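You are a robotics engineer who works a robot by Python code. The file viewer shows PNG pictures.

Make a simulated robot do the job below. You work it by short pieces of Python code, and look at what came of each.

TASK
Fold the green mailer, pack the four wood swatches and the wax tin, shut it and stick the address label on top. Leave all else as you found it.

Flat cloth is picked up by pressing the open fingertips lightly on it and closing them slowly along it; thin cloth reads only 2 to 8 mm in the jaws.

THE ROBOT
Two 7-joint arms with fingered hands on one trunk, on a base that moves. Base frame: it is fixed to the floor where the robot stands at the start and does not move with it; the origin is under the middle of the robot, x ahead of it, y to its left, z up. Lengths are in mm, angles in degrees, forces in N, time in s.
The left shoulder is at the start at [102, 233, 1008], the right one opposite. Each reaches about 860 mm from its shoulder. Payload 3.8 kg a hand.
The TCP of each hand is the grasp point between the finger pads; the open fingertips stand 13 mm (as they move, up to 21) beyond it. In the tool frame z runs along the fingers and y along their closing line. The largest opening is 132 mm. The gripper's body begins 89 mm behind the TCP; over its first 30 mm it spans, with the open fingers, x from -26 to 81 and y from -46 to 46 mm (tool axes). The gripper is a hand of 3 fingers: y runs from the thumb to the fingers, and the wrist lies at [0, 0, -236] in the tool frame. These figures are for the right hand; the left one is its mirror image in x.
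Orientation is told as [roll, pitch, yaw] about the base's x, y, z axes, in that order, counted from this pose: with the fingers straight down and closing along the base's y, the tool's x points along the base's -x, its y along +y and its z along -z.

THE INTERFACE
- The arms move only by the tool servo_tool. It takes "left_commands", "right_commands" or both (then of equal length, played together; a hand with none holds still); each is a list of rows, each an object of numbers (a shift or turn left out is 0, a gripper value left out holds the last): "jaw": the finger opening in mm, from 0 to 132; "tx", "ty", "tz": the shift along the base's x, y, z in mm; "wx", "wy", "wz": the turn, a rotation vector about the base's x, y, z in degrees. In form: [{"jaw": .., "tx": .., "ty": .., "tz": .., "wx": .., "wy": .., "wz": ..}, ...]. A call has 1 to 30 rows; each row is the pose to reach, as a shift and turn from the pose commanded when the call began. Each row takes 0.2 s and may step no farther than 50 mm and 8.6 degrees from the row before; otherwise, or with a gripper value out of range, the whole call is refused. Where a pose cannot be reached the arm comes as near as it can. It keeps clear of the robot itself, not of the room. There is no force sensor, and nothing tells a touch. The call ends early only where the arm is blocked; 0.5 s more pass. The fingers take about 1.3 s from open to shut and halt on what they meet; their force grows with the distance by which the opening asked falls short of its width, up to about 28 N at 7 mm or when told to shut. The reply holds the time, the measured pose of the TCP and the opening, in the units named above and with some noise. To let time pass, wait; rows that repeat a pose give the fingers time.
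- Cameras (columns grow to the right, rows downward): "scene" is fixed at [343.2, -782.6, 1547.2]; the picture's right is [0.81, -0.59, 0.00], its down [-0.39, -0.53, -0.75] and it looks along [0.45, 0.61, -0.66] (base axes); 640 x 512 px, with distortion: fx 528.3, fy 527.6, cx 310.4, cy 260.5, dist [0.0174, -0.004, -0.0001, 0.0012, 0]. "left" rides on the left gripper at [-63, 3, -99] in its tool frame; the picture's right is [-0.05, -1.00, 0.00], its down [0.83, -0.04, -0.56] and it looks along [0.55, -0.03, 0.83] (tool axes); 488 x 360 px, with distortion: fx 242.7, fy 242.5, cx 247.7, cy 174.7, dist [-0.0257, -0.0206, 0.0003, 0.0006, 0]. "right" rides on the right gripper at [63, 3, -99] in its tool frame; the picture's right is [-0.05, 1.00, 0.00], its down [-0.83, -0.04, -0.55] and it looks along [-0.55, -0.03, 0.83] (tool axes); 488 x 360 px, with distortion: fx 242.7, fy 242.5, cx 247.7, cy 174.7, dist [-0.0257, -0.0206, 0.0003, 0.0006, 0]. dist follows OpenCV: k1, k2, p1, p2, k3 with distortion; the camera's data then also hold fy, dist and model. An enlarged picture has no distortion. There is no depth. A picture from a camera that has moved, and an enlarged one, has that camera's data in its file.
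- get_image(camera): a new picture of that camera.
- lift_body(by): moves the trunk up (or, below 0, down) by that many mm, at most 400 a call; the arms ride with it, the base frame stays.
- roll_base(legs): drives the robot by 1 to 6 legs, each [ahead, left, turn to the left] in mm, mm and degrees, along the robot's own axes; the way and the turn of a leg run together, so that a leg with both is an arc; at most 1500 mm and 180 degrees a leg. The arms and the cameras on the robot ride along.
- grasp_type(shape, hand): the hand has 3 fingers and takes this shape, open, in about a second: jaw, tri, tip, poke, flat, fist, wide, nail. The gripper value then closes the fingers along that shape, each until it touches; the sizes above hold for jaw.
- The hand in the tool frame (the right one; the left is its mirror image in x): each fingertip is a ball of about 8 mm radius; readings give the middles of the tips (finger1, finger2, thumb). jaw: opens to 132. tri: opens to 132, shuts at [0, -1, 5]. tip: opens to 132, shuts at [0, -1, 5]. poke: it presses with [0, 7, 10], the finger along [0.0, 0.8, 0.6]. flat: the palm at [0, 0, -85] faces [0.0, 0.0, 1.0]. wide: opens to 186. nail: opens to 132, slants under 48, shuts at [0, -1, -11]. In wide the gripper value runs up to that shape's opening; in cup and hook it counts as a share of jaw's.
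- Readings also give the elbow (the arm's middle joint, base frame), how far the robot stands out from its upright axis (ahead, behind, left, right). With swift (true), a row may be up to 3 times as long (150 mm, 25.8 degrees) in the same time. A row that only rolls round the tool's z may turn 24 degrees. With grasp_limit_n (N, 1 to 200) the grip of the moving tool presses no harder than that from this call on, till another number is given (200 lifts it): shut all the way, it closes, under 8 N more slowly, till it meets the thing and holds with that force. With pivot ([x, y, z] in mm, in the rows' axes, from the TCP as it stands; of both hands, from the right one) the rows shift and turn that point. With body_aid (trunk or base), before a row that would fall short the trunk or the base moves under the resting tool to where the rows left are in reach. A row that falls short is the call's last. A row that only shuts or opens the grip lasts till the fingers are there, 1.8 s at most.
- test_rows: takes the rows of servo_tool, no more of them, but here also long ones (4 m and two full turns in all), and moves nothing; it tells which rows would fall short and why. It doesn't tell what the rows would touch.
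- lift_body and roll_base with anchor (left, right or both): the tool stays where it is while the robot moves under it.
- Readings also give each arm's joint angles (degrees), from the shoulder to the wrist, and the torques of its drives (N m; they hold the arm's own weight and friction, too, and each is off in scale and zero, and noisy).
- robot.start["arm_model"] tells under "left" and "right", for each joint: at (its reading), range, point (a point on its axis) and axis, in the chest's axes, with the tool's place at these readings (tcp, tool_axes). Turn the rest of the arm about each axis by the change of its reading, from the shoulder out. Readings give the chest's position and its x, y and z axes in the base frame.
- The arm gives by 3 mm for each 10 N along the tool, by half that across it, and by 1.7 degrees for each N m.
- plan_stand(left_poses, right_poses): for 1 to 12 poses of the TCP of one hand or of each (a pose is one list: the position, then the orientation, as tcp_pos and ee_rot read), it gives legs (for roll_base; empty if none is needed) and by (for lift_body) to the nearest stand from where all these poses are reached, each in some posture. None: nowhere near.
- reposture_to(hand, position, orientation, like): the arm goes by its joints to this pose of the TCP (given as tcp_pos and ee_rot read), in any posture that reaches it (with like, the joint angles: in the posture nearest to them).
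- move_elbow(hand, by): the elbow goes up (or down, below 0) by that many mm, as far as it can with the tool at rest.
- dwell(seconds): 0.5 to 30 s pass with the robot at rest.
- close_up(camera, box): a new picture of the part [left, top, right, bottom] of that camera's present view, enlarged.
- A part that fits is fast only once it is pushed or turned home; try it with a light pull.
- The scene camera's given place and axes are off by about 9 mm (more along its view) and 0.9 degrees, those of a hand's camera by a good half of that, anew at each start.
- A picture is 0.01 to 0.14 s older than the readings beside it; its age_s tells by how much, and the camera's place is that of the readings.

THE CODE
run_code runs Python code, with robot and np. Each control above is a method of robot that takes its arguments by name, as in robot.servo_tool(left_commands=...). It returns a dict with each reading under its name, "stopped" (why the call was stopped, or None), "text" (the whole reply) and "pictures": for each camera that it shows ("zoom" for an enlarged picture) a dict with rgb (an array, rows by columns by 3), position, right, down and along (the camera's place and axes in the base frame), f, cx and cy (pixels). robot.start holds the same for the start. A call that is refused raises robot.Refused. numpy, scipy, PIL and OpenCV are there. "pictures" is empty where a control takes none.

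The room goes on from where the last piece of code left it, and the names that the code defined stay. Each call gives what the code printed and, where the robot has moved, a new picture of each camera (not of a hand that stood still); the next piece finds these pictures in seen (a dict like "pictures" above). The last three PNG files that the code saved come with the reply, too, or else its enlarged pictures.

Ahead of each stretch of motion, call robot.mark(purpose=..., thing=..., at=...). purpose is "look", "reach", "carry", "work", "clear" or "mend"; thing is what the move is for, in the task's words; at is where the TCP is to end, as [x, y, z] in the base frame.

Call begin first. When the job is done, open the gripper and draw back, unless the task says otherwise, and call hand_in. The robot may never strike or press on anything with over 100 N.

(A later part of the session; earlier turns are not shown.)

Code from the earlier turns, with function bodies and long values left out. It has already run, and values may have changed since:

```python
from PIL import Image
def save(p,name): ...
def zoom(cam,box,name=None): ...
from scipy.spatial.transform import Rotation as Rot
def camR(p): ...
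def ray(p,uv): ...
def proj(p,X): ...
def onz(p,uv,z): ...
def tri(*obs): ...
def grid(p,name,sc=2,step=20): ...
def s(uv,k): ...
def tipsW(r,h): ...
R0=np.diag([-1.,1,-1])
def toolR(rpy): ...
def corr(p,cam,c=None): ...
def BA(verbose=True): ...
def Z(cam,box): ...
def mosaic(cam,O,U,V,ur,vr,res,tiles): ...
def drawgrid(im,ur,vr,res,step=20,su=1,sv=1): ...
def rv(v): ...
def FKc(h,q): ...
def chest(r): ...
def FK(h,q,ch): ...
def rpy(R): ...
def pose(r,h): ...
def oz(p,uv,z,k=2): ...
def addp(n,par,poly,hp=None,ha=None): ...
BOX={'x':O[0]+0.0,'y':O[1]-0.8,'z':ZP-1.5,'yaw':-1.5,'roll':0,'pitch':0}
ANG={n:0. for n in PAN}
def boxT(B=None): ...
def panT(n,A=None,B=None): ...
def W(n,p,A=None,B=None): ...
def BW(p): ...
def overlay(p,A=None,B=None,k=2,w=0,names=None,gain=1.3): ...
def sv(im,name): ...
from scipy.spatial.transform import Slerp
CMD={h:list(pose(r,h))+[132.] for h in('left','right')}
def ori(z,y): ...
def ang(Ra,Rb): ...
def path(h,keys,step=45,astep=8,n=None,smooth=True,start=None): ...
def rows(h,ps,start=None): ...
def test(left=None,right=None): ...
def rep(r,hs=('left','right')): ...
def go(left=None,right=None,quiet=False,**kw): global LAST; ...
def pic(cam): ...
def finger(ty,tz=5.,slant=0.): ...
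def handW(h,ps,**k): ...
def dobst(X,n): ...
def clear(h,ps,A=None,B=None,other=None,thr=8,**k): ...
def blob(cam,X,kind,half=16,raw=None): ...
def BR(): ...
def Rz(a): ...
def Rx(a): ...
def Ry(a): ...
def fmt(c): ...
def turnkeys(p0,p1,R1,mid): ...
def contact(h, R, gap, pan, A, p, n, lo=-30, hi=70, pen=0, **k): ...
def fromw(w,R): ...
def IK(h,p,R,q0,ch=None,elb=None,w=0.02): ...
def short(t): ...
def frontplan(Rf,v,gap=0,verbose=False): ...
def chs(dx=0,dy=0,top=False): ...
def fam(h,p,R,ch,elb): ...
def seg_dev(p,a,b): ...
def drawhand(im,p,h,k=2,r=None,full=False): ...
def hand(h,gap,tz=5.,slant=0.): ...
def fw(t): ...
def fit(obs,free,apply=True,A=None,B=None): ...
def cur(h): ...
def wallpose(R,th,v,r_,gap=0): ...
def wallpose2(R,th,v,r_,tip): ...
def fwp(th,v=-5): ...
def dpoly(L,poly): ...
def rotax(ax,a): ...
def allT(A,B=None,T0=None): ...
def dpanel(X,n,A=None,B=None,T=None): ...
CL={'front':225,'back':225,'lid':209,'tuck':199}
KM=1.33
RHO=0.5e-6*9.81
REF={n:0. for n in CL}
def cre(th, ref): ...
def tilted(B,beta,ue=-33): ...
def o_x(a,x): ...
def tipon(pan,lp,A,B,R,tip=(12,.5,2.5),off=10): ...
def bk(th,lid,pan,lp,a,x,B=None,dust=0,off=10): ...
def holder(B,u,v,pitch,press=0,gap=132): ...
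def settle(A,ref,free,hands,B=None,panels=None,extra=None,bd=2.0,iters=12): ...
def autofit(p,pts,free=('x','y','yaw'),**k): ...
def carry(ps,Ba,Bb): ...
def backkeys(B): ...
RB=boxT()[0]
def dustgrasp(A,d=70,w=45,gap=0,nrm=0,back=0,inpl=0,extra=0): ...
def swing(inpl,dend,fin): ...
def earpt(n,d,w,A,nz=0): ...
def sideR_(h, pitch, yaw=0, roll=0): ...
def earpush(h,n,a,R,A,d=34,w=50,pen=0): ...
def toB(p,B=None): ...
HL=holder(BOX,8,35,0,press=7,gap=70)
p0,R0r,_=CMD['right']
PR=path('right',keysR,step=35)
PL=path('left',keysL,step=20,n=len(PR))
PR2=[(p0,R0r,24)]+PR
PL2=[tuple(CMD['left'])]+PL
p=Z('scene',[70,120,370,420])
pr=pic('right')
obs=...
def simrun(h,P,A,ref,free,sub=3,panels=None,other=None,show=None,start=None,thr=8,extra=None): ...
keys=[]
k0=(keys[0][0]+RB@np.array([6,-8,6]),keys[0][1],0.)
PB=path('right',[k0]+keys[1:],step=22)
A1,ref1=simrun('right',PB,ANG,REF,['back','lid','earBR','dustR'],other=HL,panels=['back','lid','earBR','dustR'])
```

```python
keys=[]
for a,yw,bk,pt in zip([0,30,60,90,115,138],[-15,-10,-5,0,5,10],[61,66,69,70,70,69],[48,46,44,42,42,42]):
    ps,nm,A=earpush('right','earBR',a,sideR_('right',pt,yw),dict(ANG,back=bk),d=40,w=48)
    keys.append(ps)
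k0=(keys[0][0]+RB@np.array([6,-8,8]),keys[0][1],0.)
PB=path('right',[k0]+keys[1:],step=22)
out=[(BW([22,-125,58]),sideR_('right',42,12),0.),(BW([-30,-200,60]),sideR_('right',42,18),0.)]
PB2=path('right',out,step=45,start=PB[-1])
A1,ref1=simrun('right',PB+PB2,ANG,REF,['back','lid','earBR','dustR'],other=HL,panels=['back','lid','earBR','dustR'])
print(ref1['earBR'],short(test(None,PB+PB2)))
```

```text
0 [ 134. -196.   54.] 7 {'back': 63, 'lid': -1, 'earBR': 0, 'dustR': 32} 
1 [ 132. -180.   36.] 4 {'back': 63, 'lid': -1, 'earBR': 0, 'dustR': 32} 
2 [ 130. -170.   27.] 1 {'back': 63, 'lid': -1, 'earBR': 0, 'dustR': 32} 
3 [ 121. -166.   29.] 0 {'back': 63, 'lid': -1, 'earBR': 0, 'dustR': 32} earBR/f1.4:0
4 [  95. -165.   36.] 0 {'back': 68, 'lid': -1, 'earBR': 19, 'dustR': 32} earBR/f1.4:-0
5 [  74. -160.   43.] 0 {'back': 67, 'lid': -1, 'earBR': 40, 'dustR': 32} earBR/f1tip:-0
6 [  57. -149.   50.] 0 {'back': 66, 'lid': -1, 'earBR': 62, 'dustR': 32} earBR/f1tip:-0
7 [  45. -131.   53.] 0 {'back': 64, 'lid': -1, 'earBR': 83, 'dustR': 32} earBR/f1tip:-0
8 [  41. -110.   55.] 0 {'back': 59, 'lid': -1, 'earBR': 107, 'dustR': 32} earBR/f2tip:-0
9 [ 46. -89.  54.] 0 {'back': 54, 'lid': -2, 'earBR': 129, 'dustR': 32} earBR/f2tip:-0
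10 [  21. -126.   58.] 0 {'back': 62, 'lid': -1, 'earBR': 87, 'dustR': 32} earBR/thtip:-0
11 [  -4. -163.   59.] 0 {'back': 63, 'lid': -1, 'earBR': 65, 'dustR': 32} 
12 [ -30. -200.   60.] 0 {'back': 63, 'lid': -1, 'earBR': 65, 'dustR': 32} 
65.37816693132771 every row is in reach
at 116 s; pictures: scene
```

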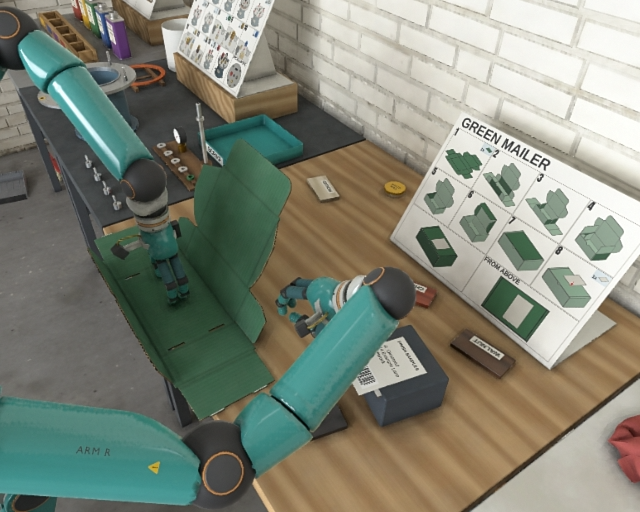

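```python
robot.mark(purpose='work',thing='fold the back right ear of the green mailer in',at=[float(x) for x in PB[-1][0]])
r=go(None,PB)
p=Z('scene',[90,190,330,430]); sv(overlay(p,dict(A1,earBR=130,back=60),BOX,k=2),'a.png')
pr=pic('right'); sv(overlay(pr,dict(A1,earBR=130,back=60),BOX,k=2),'c.png')
```

```text
NOTE ["right joints allow a turn about the tool's z of: [220.0, -140.0]"]
right tcp [ 602.6 -158.6  855.4] err [-0.9 -1.8  0.7] aerr [ 0.1 -0.2 -0. ] gap 0.0 tips [[12.0, 0.6, 3.1], [-11.8, -0.2, 2.3], [0.3, -1.0, 0.9]] 
    q [50.5, 41.3, -14.0, 113.3, 76.5, -78.1, -28.3] tau [11.5, 5.6, 4.24, 3.06, 0.3, 0.64, -0.05] elbow [357.6, -501.5, 876.0]
t 118.9 stopped None chest [143.6, -90.4, 1099.3]
at 120 s; pictures: scene, right, a.png, c.png
```

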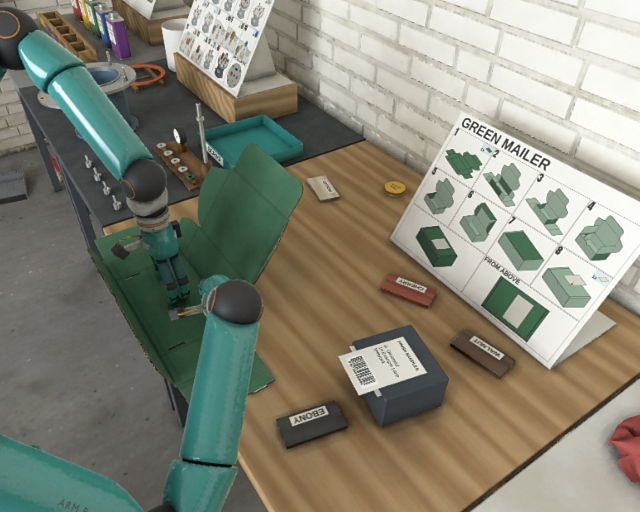

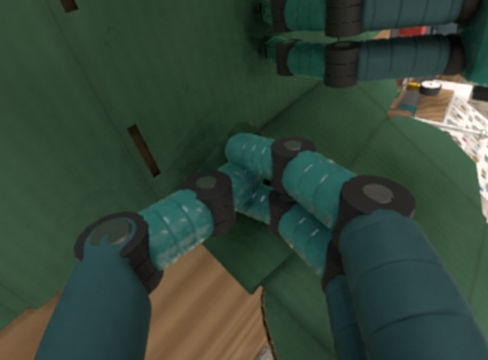

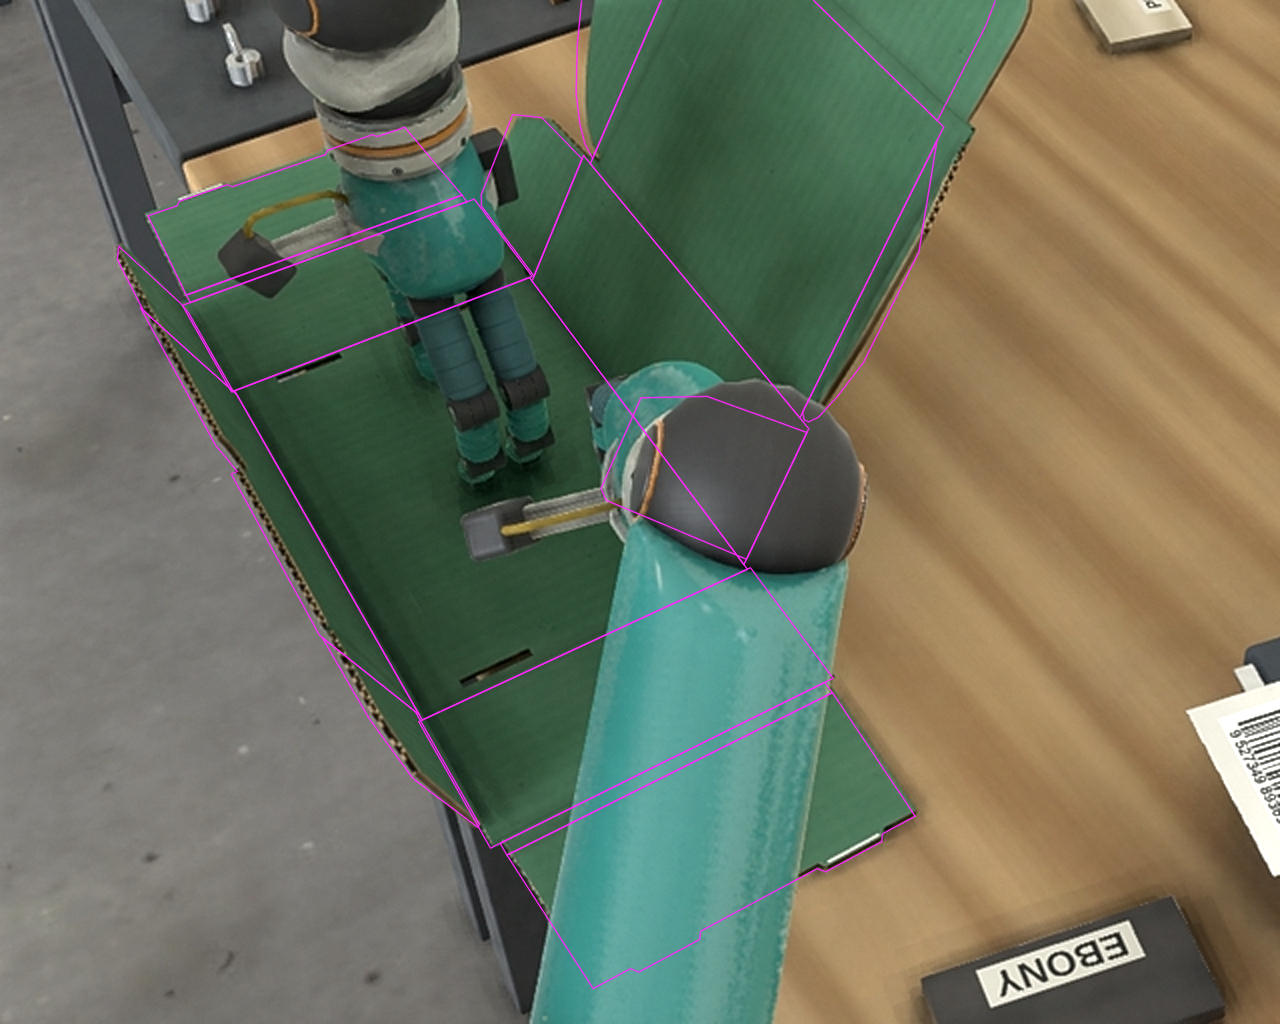

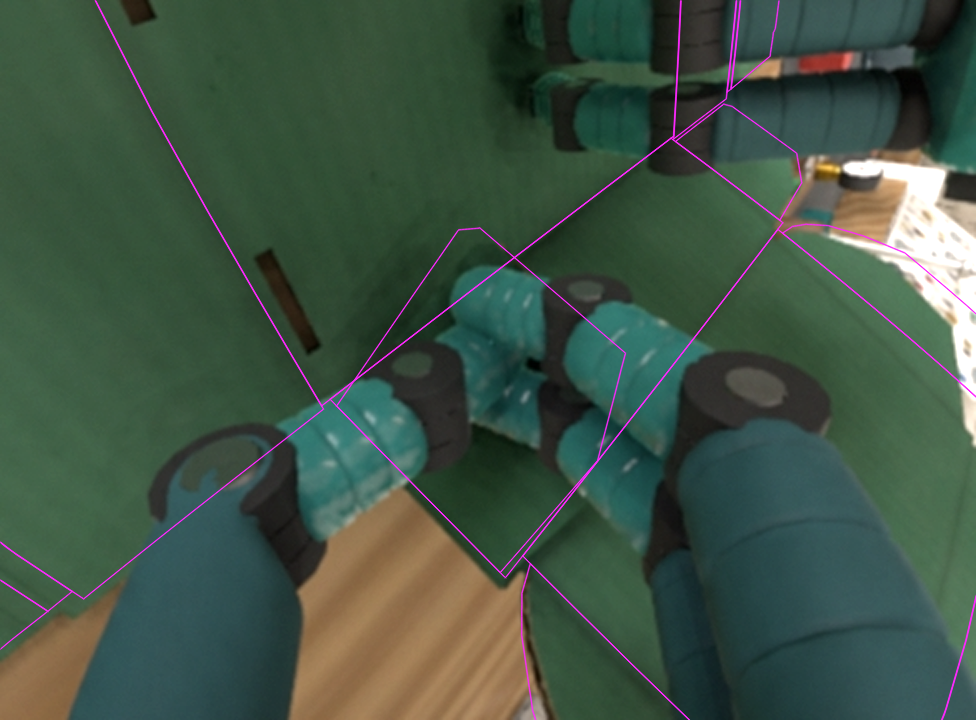

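```python
ANG.update(earBR=62,back=60); REF.update(earBR=63,back=64)
keys=[]
for a,yw,fr,pt in zip([0,30,60,90,115,138],[25,20,15,10,5,0],[68,72,75,75,75,74],[42]*6):
    ps,nm,A=earpush('right','earFR',a,sideR_('right',pt,yw),dict(ANG,front=fr),d=38,w=48)
    keys.append(ps)
out=[(BW([22,-125,58]),sideR_('right',42,12),0.),(BW([-30,-192,56]),sideR_('right',42,18),0.),(BW([-95,-205,42]),sideR_('right',42,24),0.),(BW([-124,-184,32]),sideR_('right',42,25),0.)]
PF1=path('right',out,step=45)
k0=(keys[0][0]+RB@np.array([-4,-4,2]),keys[0][1],0.)
PF2=path('right',[k0]+keys[1:],step=22,start=PF1[-1])
A1,ref1=simrun('right',PF1+PF2,ANG,REF,['front','earFR'],other=HL)
print(ref1['earFR'],short(test(None,PF1+PF2)))
```

```text
0 [  25. -121.   58.] 0 {'front': 68, 'earFR': 0} earBR/f2.3:1
1 [   3. -157.   58.] 0 {'front': 68, 'earFR': 0} 
2 [ -21. -187.   56.] 0 {'front': 68, 'earFR': 0} 
3 [ -55. -199.   52.] 0 {'front': 68, 'earFR': 0} 
4 [ -94. -205.   42.] 0 {'front': 68, 'earFR': 0} 
5 [-124. -184.   32.] 0 {'front': 68, 'earFR': 0} 
6 [-117. -165.   28.] 0 {'front': 68, 'earFR': 0} earFR/f2.4:6
7 [-101. -164.   31.] 0 {'front': 70, 'earFR': 8} earFR/f2.4:-0
8 [ -81. -163.   38.] 0 {'front': 72, 'earFR': 28} earFR/f2tip:-0
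9 [ -62. -157.   43.] 0 {'front': 72, 'earFR': 47} earFR/f2tip:-0
10 [ -48. -145.   46.] 0 {'front': 71, 'earFR': 66} earFR/f2tip:-0
11 [ -38. -128.   49.] 0 {'front': 69, 'earFR': 87} earFR/f1tip:-0
12 [ -35. -109.   50.] 0 {'front': 64, 'earFR': 110} earFR/f1tip:-0
13 [-40. -90.  49.] 0 {'front': 60, 'earFR': 130} earFR/f1tip:-0
66.18409452831622 right hand would fall short: row 6, 7, 8 (row 6: joint 4 at its end (1 is at the shoulder); short by 37.0 mm and 1.0 degrees; another posture of the arm reaches the last pose; with body_aid the robot looks for a place from which the rows are in reach)
at 122 s; pictures: scene
```

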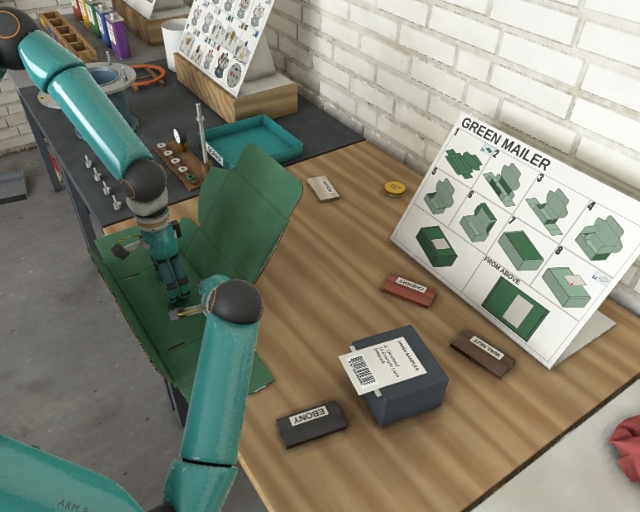

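```python
keys=[]
for a,yw,fr,pt in zip([0,30,60,90,115,138],[10,10,8,5,2,0],[68,72,75,75,75,74],[28,29,31,33,35,36]):
    ps,nm,A=earpush('right','earFR',a,sideR_('right',pt,yw),dict(ANG,front=fr),d=38,w=48)
    keys.append(ps)
out=[(BW([20,-125,58]),sideR_('right',40,10),0.),(BW([-30,-192,58]),sideR_('right',34,10),0.),(BW([-98,-206,46]),sideR_('right',29,10),0.),(BW([-128,-184,34]),sideR_('right',28,10),0.)]
PF1=path('right',out,step=45)
k0=(keys[0][0]+RB@np.array([-4,-4,2]),keys[0][1],0.)
PF2=path('right',[k0]+keys[1:],step=22,start=PF1[-1])
A1,ref1=simrun('right',PF1+PF2,ANG,REF,['front','earFR'],other=HL)
print(ref1['earFR'],short(test(None,PF1+PF2)))
```

```text
0 [  23. -121.   58.] 0 {'front': 68, 'earFR': 0} earBR/f2.3:2
1 [   1. -157.   58.] 0 {'front': 68, 'earFR': 0} 
2 [ -23. -188.   58.] 0 {'front': 68, 'earFR': 0} 
3 [ -58. -200.   55.] 0 {'front': 68, 'earFR': 0} 
4 [ -98. -206.   46.] 0 {'front': 68, 'earFR': 0} 
5 [-128. -184.   34.] 0 {'front': 68, 'earFR': 0} 
6 [-120. -165.   27.] 0 {'front': 68, 'earFR': 0} earFR/f2.5:7
7 [-104. -164.   30.] 0 {'front': 70, 'earFR': 6} earFR/f2.5:-0
8 [ -83. -164.   37.] 0 {'front': 72, 'earFR': 26} earFR/f2tip:-0
9 [ -64. -159.   42.] 0 {'front': 72, 'earFR': 47} earFR/f2tip:-0
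10 [ -49. -147.   46.] 0 {'front': 71, 'earFR': 65} earFR/f2tip:-0
11 [ -39. -129.   49.] 0 {'front': 69, 'earFR': 85} earFR/f1tip:-0
12 [ -35. -109.   50.] 0 {'front': 64, 'earFR': 109} earFR/f1tip:-0
13 [-40. -90.  49.] 0 {'front': 60, 'earFR': 130} earFR/f1tip:-0
66.19295344098202 every row is in reach
at 124 s; pictures: scene
```

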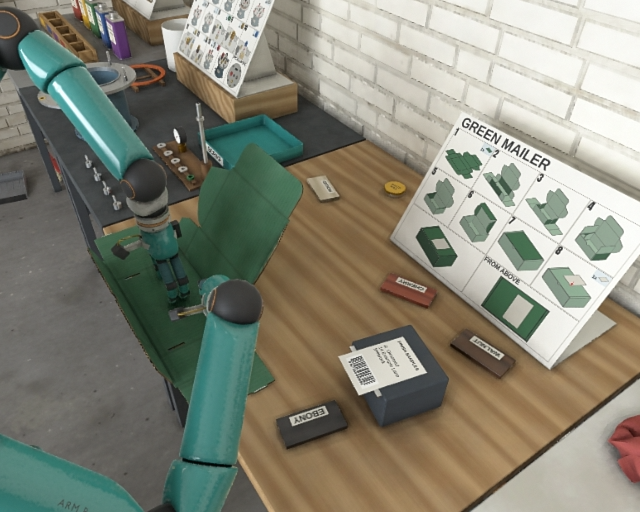

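```python
robot.mark(purpose='work',thing='fold the front right ear of the green mailer in',at=[float(x) for x in PF2[-1][0]])
r=go(None,PF1+PF2)
Ax=dict(ANG,earFR=130,front=64)
p=Z('scene',[90,190,330,430]); sv(overlay(p,Ax,BOX,k=2),'a.png')
pr=pic('right'); sv(overlay(pr,Ax,BOX,k=2),'c.png')
```

```text
NOTE ["right joints allow a turn about the tool's z of: [210.0, -130.0]"]
right tcp [ 518.4 -152.3  848.6] err [ 0.7  0.9 -1.8] aerr [ 0.1 -0.1 -0.1] gap 0.0 tips [[12.4, 0.3, 2.8], [-11.8, -0.2, 2.3], [0.3, -1.0, 0.9]] 
    q [39.0, 41.5, -11.2, 123.1, 83.9, -76.8, -36.9] tau [8.23, 5.44, 3.56, 3.78, 0.44, 0.62, 0.01] elbow [302.4, -515.8, 856.6]
t 128.0 stopped None chest [143.5, -90.2, 1102.4]
at 128 s; pictures: scene, right, a.png, c.png
```

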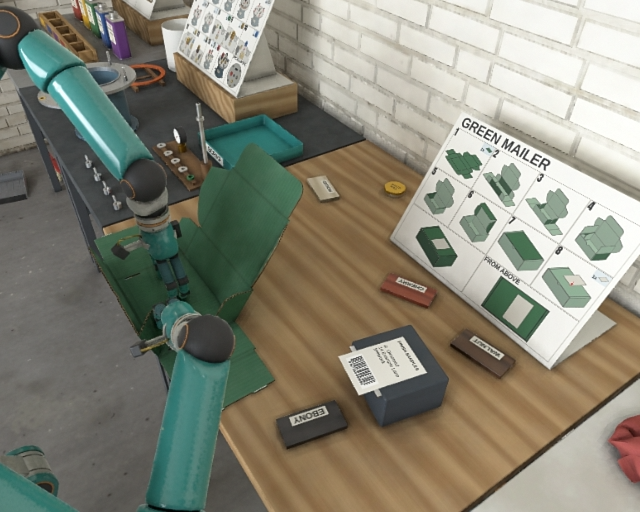

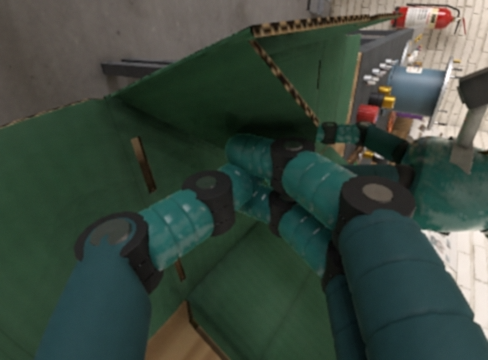

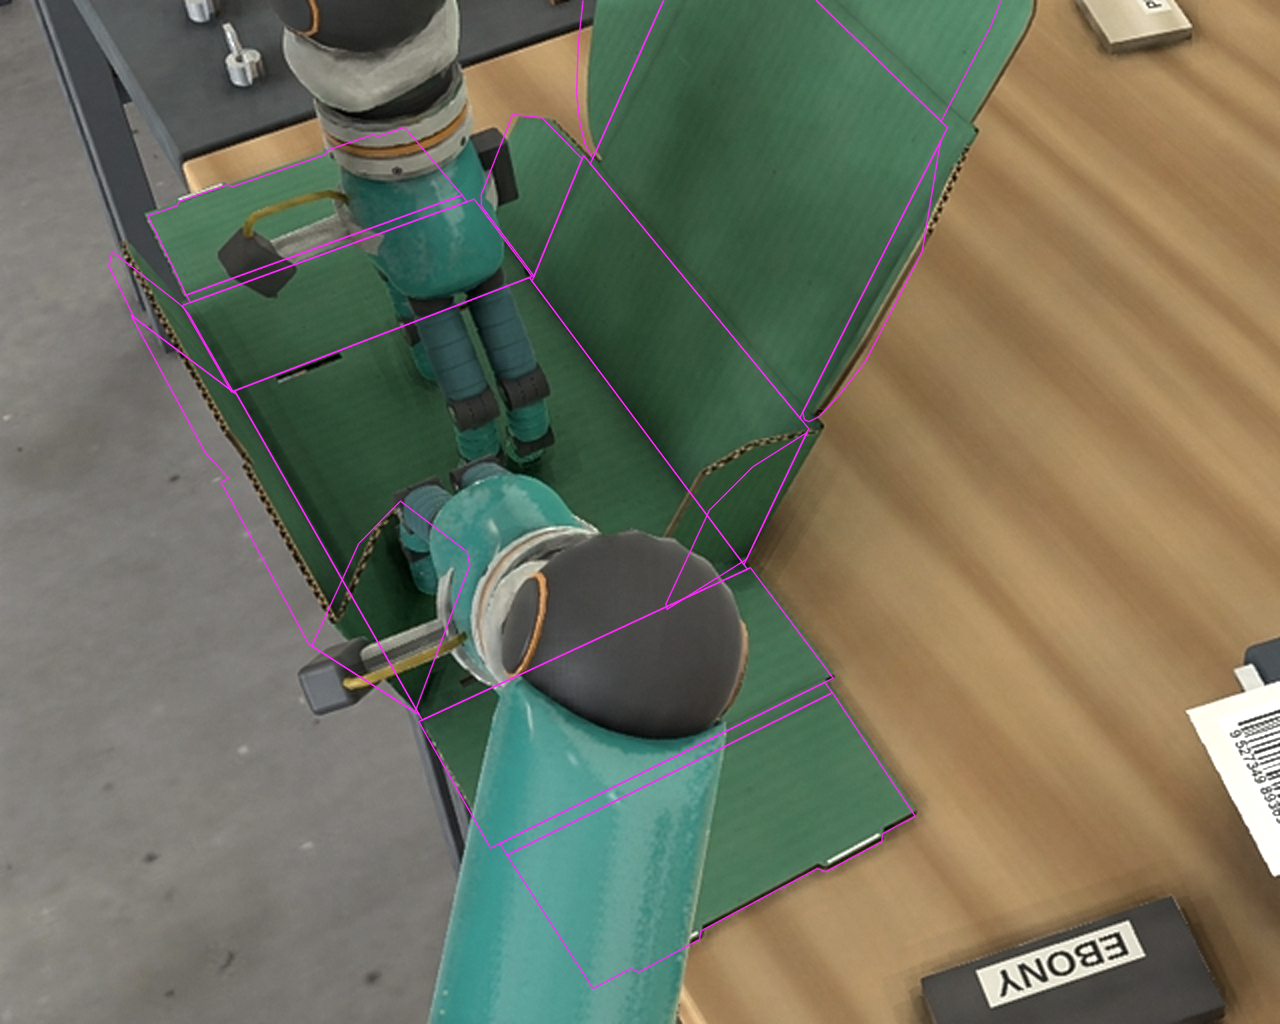

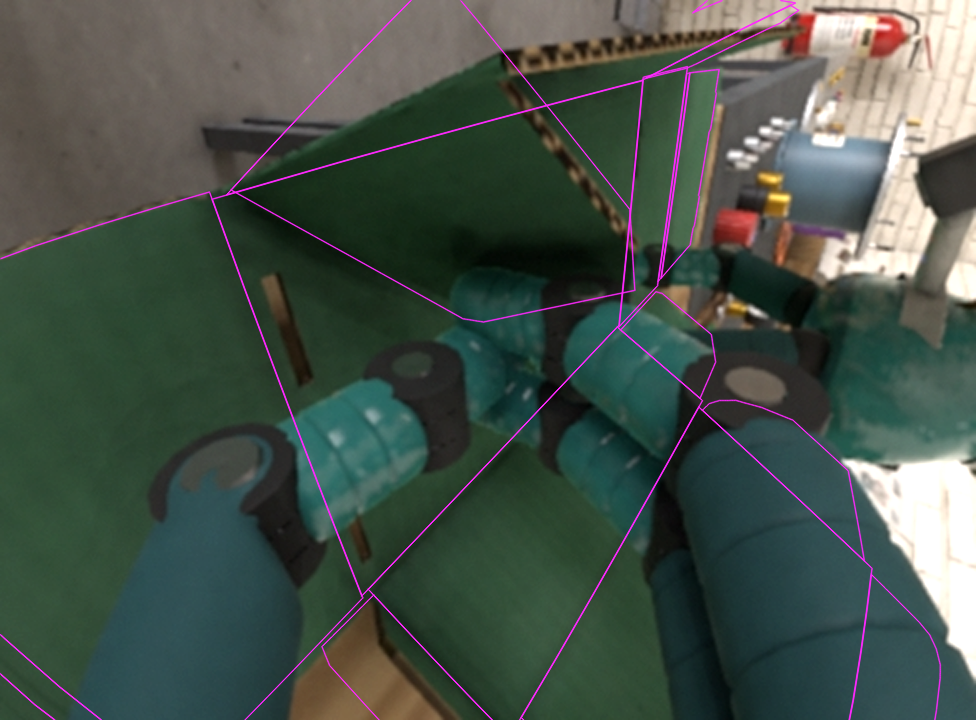

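```python
obs=[('lid',[293.5,-104.5,0],p,s((977,129),2)),('back',[148,-112.3,0],p,s((820,425),2)),('earBR',[130,-182,0],p,s((703,473),2)),('earBR',[143,-157,0],p,s((750,444),2)),
('front',[-148,-112.3,0],p,s((335,618),2)),('front',[-148,-112.3,0],pr,s((505,62),2)),('earFR',[-130,-182,0],p,s((399,505),2)),('earFR',[-143,-157,0],pr,s((628,235),2))]
ANG.update(earFR=135,front=72)
a,b=fit(obs,['back','lid','earBR','front','earFR'])
sv(overlay(p,ANG,BOX,k=2),'a.png')
for g in (0,30,64,100,132,152,170,186):
    print(g,[ (np.round(q,0).tolist(),r_) for q,r_ in finger(g/2+8,5 if g<=132 else 5-18*((g-132)/54)**1.5,0)])
```

```text
{'back': 54.0, 'lid': 0.4, 'earBR': 75.2, 'front': 73.5, 'earFR': 141.5} res mm [2.  2.1 1.8 0.8 2.1 2.7 3.3 0.9]
0 [([8.0, 5.0], 8.5), ([8.0, -3.0], 9.5), ([8.0, -10.0], 9.5), ([8.0, -18.0], 9.5), ([14.0, -24.0], 10), ([20.0, -29.0], 10), ([26.0, -35.0], 10), ([32.0, -41.0], 10), ([33.0, -50.0], 10.5), ([33.0, -60.0], 10.5), ([34.0, -70.0], 10.5), ([34.0, -79.0], 10.5), ([35.0, -89.0], 10.5)]
30 [([23.0, 5.0], 8.5), ([23.0, -3.0], 9.5), ([23.0, -10.0], 9.5), ([23.0, -18.0], 9.5), ([29.0, -24.0], 10), ([34.0, -30.0], 10), ([40.0, -36.0], 10), ([46.0, -42.0], 10), ([44.0, -51.0], 10.5), ([42.0, -61.0], 10.5), ([39.0, -70.0], 10.5), ([37.0, -80.0], 10.5), ([35.0, -89.0], 10.5)]
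64 [([40.0, 5.0], 8.5), ([40.0, -3.0], 9.5), ([40.0, -10.0], 9.5), ([40.0, -18.0], 9.5), ([44.0, -25.0], 10), ([49.0, -32.0], 10), ([53.0, -39.0], 10), ([57.0, -46.0], 10), ([53.0, -55.0], 10.5), ([48.0, -63.0], 10.5), ([44.0, -72.0], 10.5), ([39.0, -80.0], 10.5), ([35.0, -89.0], 10.5)]
100 [([58.0, 5.0], 8.5), ([58.0, -3.0], 9.5), ([58.0, -10.0], 9.5), ([58.0, -18.0], 9.5), ([60.0, -26.0], 10), ([61.0, -34.0], 10), ([63.0, -42.0], 10), ([64.0, -50.0], 10), ([58.0, -58.0], 10.5), ([53.0, -66.0], 10.5), ([47.0, -74.0], 10.5), ([41.0, -81.0], 10.5), ([35.0, -89.0], 10.5)]
132 [([74.0, 5.0], 8.5), ([74.0, -3.0], 9.5), ([74.0, -10.0], 9.5), ([74.0, -18.0], 9.5), ([71.0, -26.0], 10), ([68.0, -33.0], 10), ([65.0, -41.0], 10), ([62.0, -49.0], 10), ([57.0, -57.0], 10.5), ([51.0, -65.0], 10.5), ([46.0, -73.0], 10.5), ([40.0, -81.0], 10.5), ([35.0, -89.0], 10.5)]
152 [([84.0, 1.0], 8.5), ([84.0, -7.0], 9.5), ([84.0, -14.0], 9.5), ([84.0, -22.0], 9.5), ([79.0, -29.0], 10), ([74.0, -36.0], 10), ([69.0, -42.0], 10), ([64.0, -49.0], 10), ([58.0, -57.0], 10.5), ([52.0, -65.0], 10.5), ([47.0, -73.0], 10.5), ([41.0, -81.0], 10.5), ([35.0, -89.0], 10.5)]
170 [([93.0, -6.0], 8.5), ([93.0, -13.0], 9.5), ([93.0, -21.0], 9.5), ([93.0, -29.0], 9.5), ([87.0, -35.0], 10), ([81.0, -41.0], 10), ([75.0, -47.0], 10), ([70.0, -53.0], 10), ([63.0, -60.0], 10.5), ([56.0, -67.0], 10.5), ([49.0, -75.0], 10.5), ([42.0, -82.0], 10.5), ([35.0, -89.0], 10.5)]
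186 [([101.0, -13.0], 8.5), ([101.0, -21.0], 9.5), ([101.0, -28.0], 9.5), ([101.0, -36.0], 9.5), ([94.0, -41.0], 10), ([88.0, -47.0], 10), ([81.0, -52.0], 10), ([74.0, -57.0], 10), ([66.0, -64.0], 10.5), ([59.0, -70.0], 10.5), ([51.0, -76.0], 10.5), ([43.0, -83.0], 10.5), ([35.0, -89.0], 10.5)]
at 128 s; pictures: a.png
```

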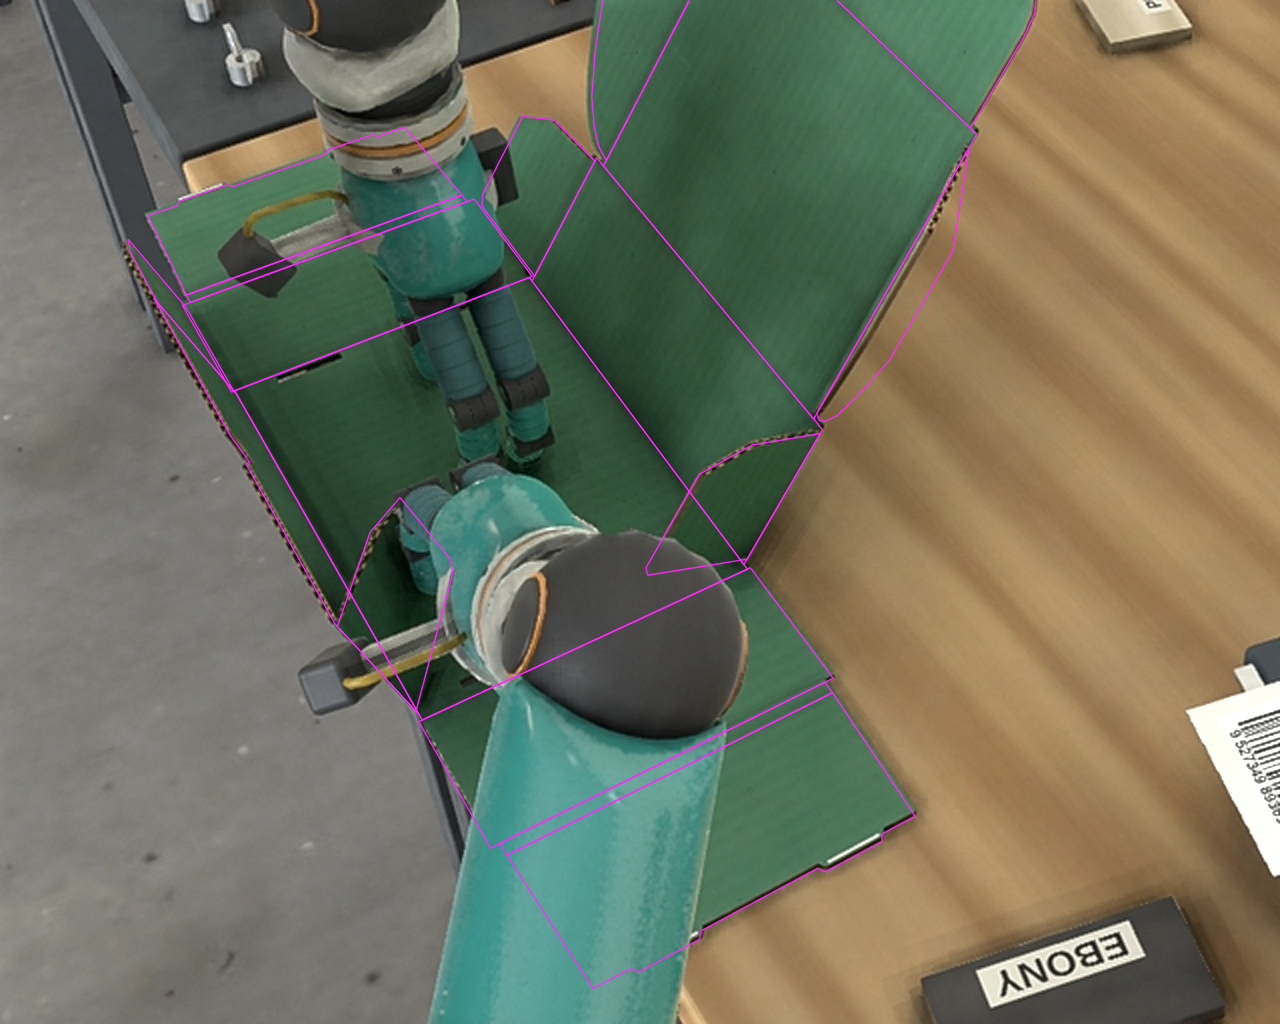

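```python
ANG.update(back=54.5,lid=0,earBR=75,earFR=75,front=72); REF.update(back=59,earBR=75,earFR=75,front=72)
def holderR(B,u,v,press=0,gap=70):
    R=boxT(B)[0]@R0
    R=rv(boxT(B)[0][:,0]*-0.6)@R
    return (W('base',[u,v,1.5+8+4.4-press],ANG,B),R,gap)
HR=holderR(BOX,8,-42,press=7)
print(np.round(HR[0],1),np.round(rpy(HR[1]),1),np.round(toB(HL[0]),1),np.round(toB(HR[0]),1))
tips=np.array([[12.4,43.6,4.9],[-12.2,42.3,4.9],[.3,-44.4,3.9]]); print(np.round(toB(HR[0]+tips@HR[1].T),1))
keysR=[(BW([-8,-88,46]),sideR_('right',52,0),0.),(BW([6,-58,34]),sideR_('right',80,0),52),(HR[0]+[0,0,20],HR[1],70),(HR[0]+[0,0,8],HR[1],70),HR]
PR=path('right',keysR,step=20)
keysL=[(HL[0]+[0,0,20],HL[1],66),(BW([0,110,50]),sideR_('left',68,3),20),(BW([-35,192,60]),sideR_('left',45,8),0.),(BW([-98,208,48]),sideR_('left',34,10),0.),(BW([-128,184,34]),sideR_('left',30,10),0.)]
PL=path('left',keysL,step=40)
print(len(PR),len(PL))
n=max(len(PR),len(PL)); PR=path('right',keysR,step=20,n=n); PL=path('left',keysL,step=40,n=n)
for a,b in zip(PL,PR):
    print(np.round(toB(a[0])),round(a[2]),fmt(clear('left',a,thr=10)),'|',np.round(toB(b[0])),round(b[2]),fmt(clear('right',b,other=a,thr=10)))
print(short(test(PL,PR)))
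```

```text
[ 568.  -107.8  807.8] [-0.6  0.  -3.1] [ 8.  35.   6.9] [  8.  -42.    6.9]
[[ -4.4   1.5   1.5]
 [ 20.2   0.2   1.6]
 [  7.7 -86.4   3.5]]
8 9
[ 8. 39. 34.] 58  | [-23. -89.  48.] 0 earFR/th.6:-10
[ 5. 67. 43.] 41  | [-10. -88.  47.] 0 earFR/th.6:2
[  1. 102.  49.] 24  | [ -4. -86.  44.] 9 earFR/th.6:7
[ -5. 132.  54.] 15  | [  0. -80.  42.] 22 
[-15. 163.  58.] 8  | [  3. -71.  39.] 35 
[-30. 188.  60.] 2  | [  5. -61.  35.] 48 
[-59. 202.  57.] 0  | [  7. -50.  32.] 60 
[-99. 208.  48.] 0  | [  8. -42.  25.] 70 base/f1tip:10
[-128.  184.   34.] 0  | [  8. -42.   7.] 70 base/f1tip:-8 table/f1tip:-6
every row is in reach
at 128 s; pictures: scene
```

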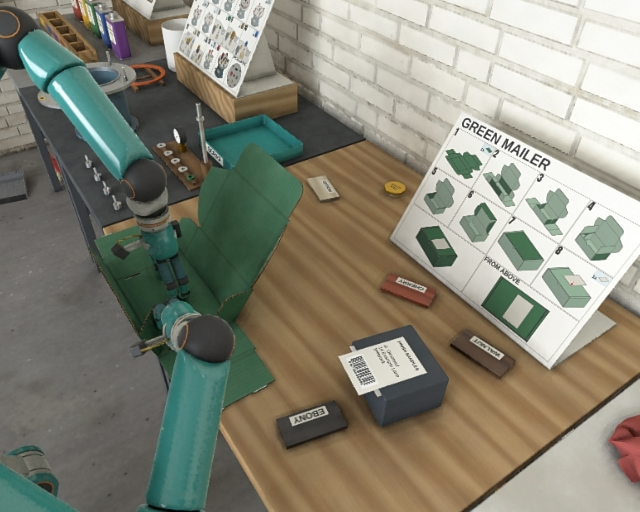

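```python
def holderR(B,u,v,press=0,gap=70):
    R=rv(boxT(B)[0][:,0]*0.7)@boxT(B)[0]@R0
    return (W('base',[u,v,1.5+8+4.4-press],ANG,B),R,gap)
HR=holderR(BOX,8,-42,press=7)
print(np.round(toB(HR[0]+tips@HR[1].T),1))
a=path('right',[(BW([-20,-98,49]),sideR_('right',40,0),0.),(BW([-4,-100,48]),sideR_('right',47,0),0.)],n=2)
b=path('right',[(BW([4,-64,38]),sideR_('right',75,0),45),(HR[0]+[0,0,21],HR[1],70)],n=7,start=a[-1])
PR=a+b+[(HR[0]+[0,0,9],HR[1],70),HR]
PL=[tuple(CMD['left'])]*2+path('left',keysL,step=40,n=9)
for a,b in zip(PL,PR):
    print(np.round(toB(a[0])),round(a[2]),fmt(clear('left',a,thr=10)),'|',np.round(toB(b[0])),round(b[2]),fmt(clear('right',b,other=a,thr=10)))
t=short(test(PL,PR)); print(t)
assert t.startswith('every')
robot.mark(purpose='reach',thing='front left ear of the green mailer (right hand takes over holding the base)',at=[float(x) for x in PL[-1][0]])
r=go(PL,PR)
p=Z('scene',[60,130,360,430]); sv(overlay(p,ANG,BOX,k=2),'a.png')
pl=pic('left'); sv(overlay(pl,ANG,BOX,k=2),'b.png')
```

```text
[[ -4.4   1.7   2.5]
 [ 20.2   0.4   2.5]
 [  7.7 -86.3   2.5]]
[ 8. 35.  7.] 70 base/thtip:-8 table/thtip:-6 | [-15. -99.  49.] 0 earFR/th.5:-3
[ 8. 35.  7.] 70 base/thtip:-8 table/thtip:-6 | [  -4. -100.   48.] 0 earFR/f1.3:8
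[ 8. 39. 34.] 58  | [ -2. -93.  47.] 10 earFR/th.5:8
[ 5. 67. 43.] 41  | [ -1. -85.  45.] 19 earFR/th.5:10
[  1. 102.  49.] 24  | [  1. -78.  43.] 29 
[ -5. 132.  54.] 15  | [  3. -69.  40.] 39 
[-15. 163.  58.] 8  | [  5. -61.  37.] 49 
[-30. 188.  60.] 2  | [  6. -52.  33.] 59 
[-59. 202.  57.] 0  | [  8. -42.  28.] 70 
[-99. 208.  48.] 0  | [  8. -42.  16.] 70 base/thtip:0 table/thtip:3
[-128.  184.   34.] 0  | [  8. -42.   7.] 70 base/thtip:-8 table/thtip:-6
every row is in reach
NOTE ["left joints allow a turn about the tool's z of: [110.0, -280.0]", "right joints allow a turn about the tool's z of: [180.0, -160.0]"]
left tcp [443.1 124.7 838.3] err [-1.2 -0.4  3.4] aerr [ 0.  -0.2  0.1] gap 0.0 tips [[-12.2, 1.1, 2.5], [12.0, 0.3, 3.2], [-0.4, -1.1, 1.1]] 
    q [2.3, 64.6, 9.1, 125.0, 116.1, -61.5, -68.5] tau [2.67, 8.15, 5.76, 2.99, 0.75, 0.19, 0.02] elbow [144.5, 446.6, 954.3]
right tcp [ 567.8 -107.5  816. ] err [-0.2  0.3  8.2] aerr [-0.  -0.2  0.2] gap 68.8 tips [[11.1, 42.0, 5.5], [-11.9, 41.8, 4.6], [0.1, -43.7, 4.5]] 
    q [90.4, 35.7, -59.9, 101.2, 74.4, -98.7, -6.4] tau [7.43, 4.18, 0.5, -0.83, -0.85, 0.56, -0.05] elbow [493.7, -393.3, 1011.4]
t 133.8 stopped None chest [143.2, -90.1, 1102.2]
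at 134 s; pictures: scene, right, left, a.png, b.png
```

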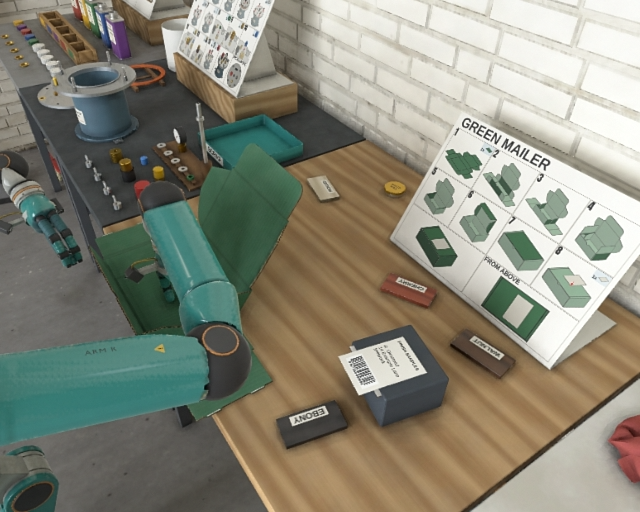

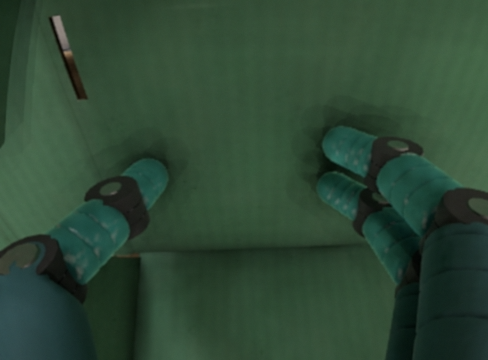

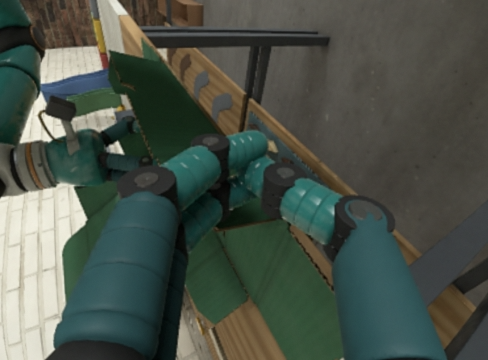

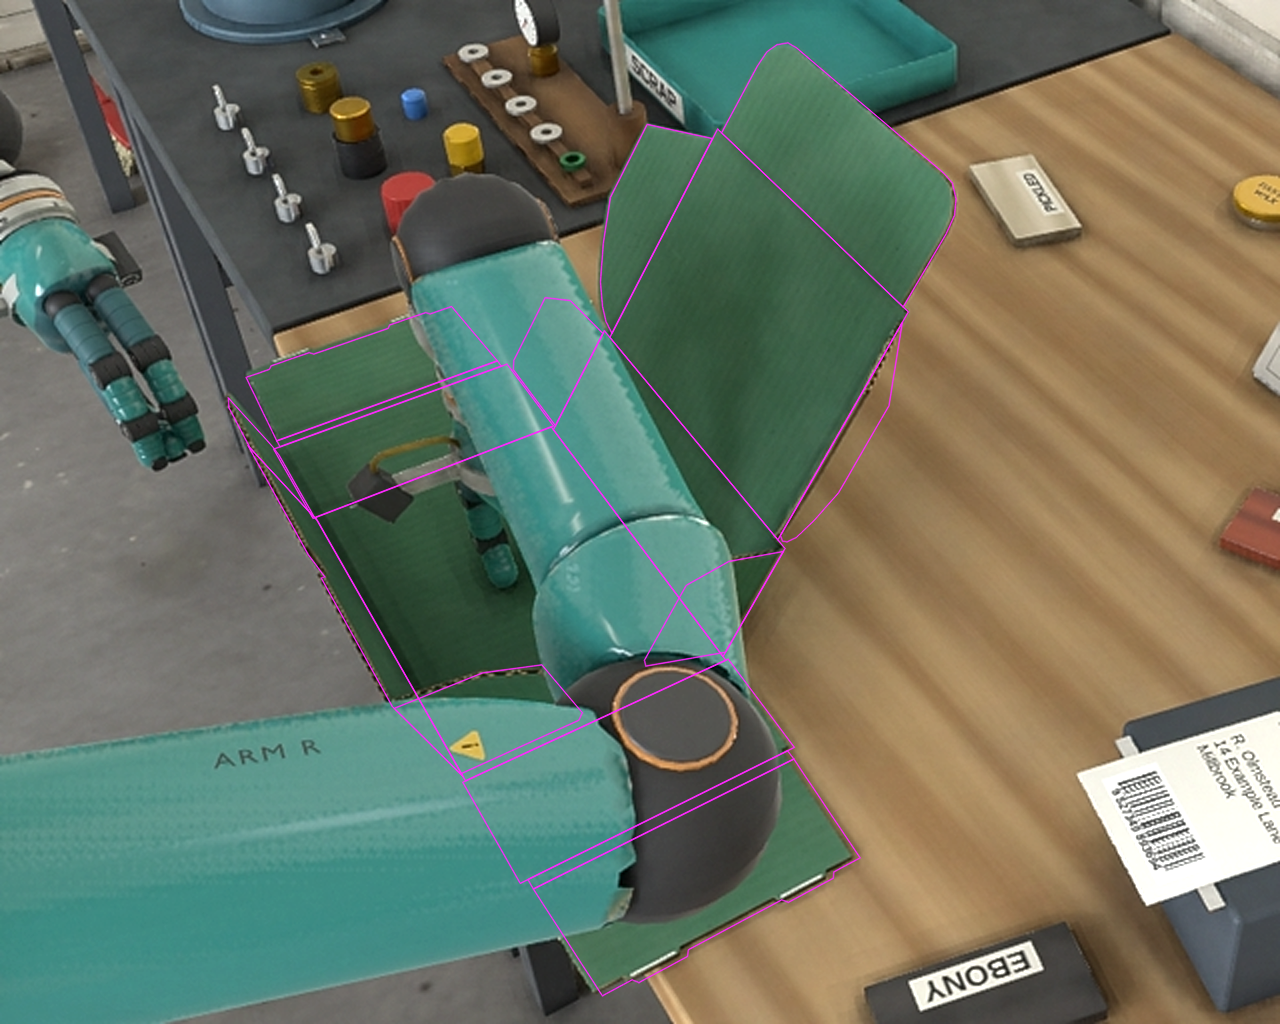

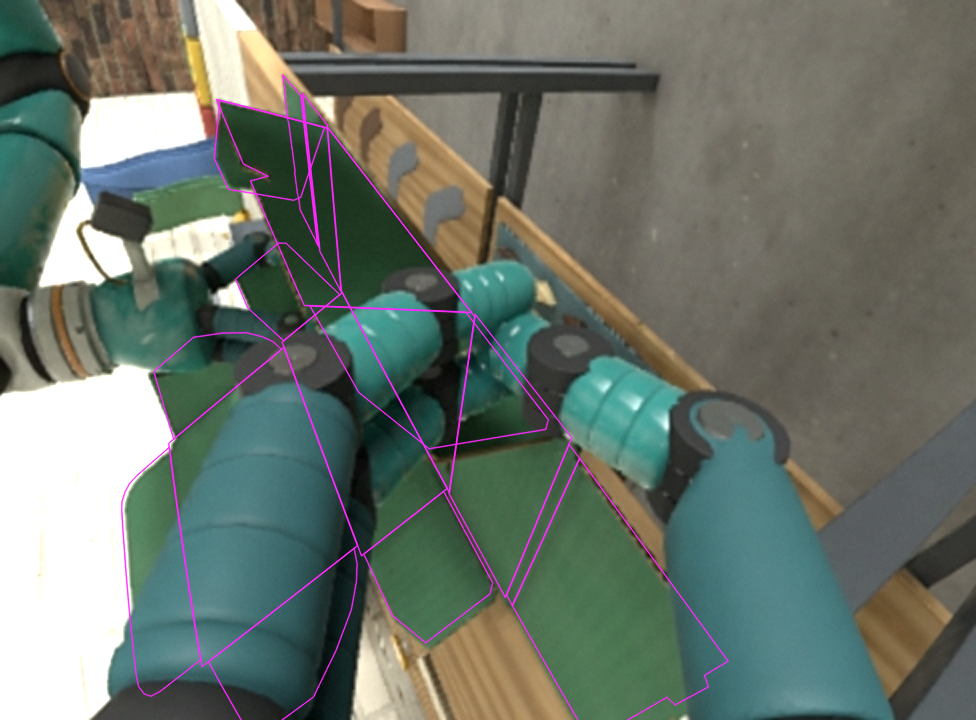

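```python
pz=Z('scene',[215,190,305,300]); 
a,b=fit([('dustR',[264,-168,0],p,s((870,400),2))],['dustR'],apply=False)
sv(overlay(pz,a,BOX,k=2,names=['lid','dustR']),'a.png'); sv(Image.fromarray(pz['rgb']).resize((1280,int(1280*pz['rgb'].shape[0]/pz['rgb'].shape[1]))),'b.png')
keys=[]
for a_,yw,fr,pt in zip([0,30,60,90,115,136],[10,10,8,5,2,0],[72,75,77,78,78,77],[30,30,31,33,35,36]):
    ps,nm,A=earpush('left','earFL',a_,sideR_('left',pt,yw),dict(ANG,front=fr),d=38,w=48)
    keys.append(ps)
k0=(keys[0][0]+RB@np.array([-4,4,2]),keys[0][1],0.)
PF=path('left',[k0]+keys[1:],step=22)
A1,ref1=simrun('left',PF,ANG,REF,['front','earFL'],other=HR)
out=[(BW([-8,122,54]),sideR_('left',38,0),0.),(BW([35,192,60]),sideR_('left',42,-2),0.),(BW([108,208,52]),sideR_('left',47,-6),0.),(BW([140,186,36]),sideR_('left',48,-8),0.)]
PO=path('left',out,step=45,start=PF[-1])
keys=[]
for a_,yw,bk,pt in zip([0,30,60,90,115,136],[-8,-6,-3,0,5,10],[56,62,67,70,72,72],[48,46,44,42,42,42]):
    ps,nm,A=earpush('left','earBL',a_,sideR_('left',pt,yw),dict(ANG,back=bk),d=42,w=48)
    keys.append(ps)
k0=(keys[0][0]+RB@np.array([5,5,5]),keys[0][1],0.)
PBL=path('left',[k0]+keys[1:],step=22,start=PO[-1])
A2,ref2=simrun('left',PO+PBL,A1,ref1,['front','earFL','back','lid','earBL','dustL'],other=HR,start=PF[-1],sub=2)
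```

```text
{'dustR': 41.2} res mm [1.8]
Traceback (most recent call last):
  File "code100", line 3, in <module>
    sv(overlay(pz,a,BOX,k=2,names=['lid','dustR']),'a.png'); sv(Image.fromarray(pz['rgb']).resize((1280,int(1280*pz['rgb'].shape[0]/pz['rgb'].shape[1]))),'b.png')
                                                             ~~^^^^^^^^^^^^^^^^^^^^^^^^^^^^^^^^^^^^^^^^^^^^^^^^^^^^^^^^^^^^^^^^^^^^^^^^^^^^^^^^^^^^^^^^^^^^^^^^^^^
  File "code16", line 59, in sv
    def sv(im,name): Image.fromarray(im).save(name)
                     ~~~~~~~~~~~~~~~^^^^
TypeError: a bytes-like object is required, not 'Image'
at 134 s; pictures: a.png
```

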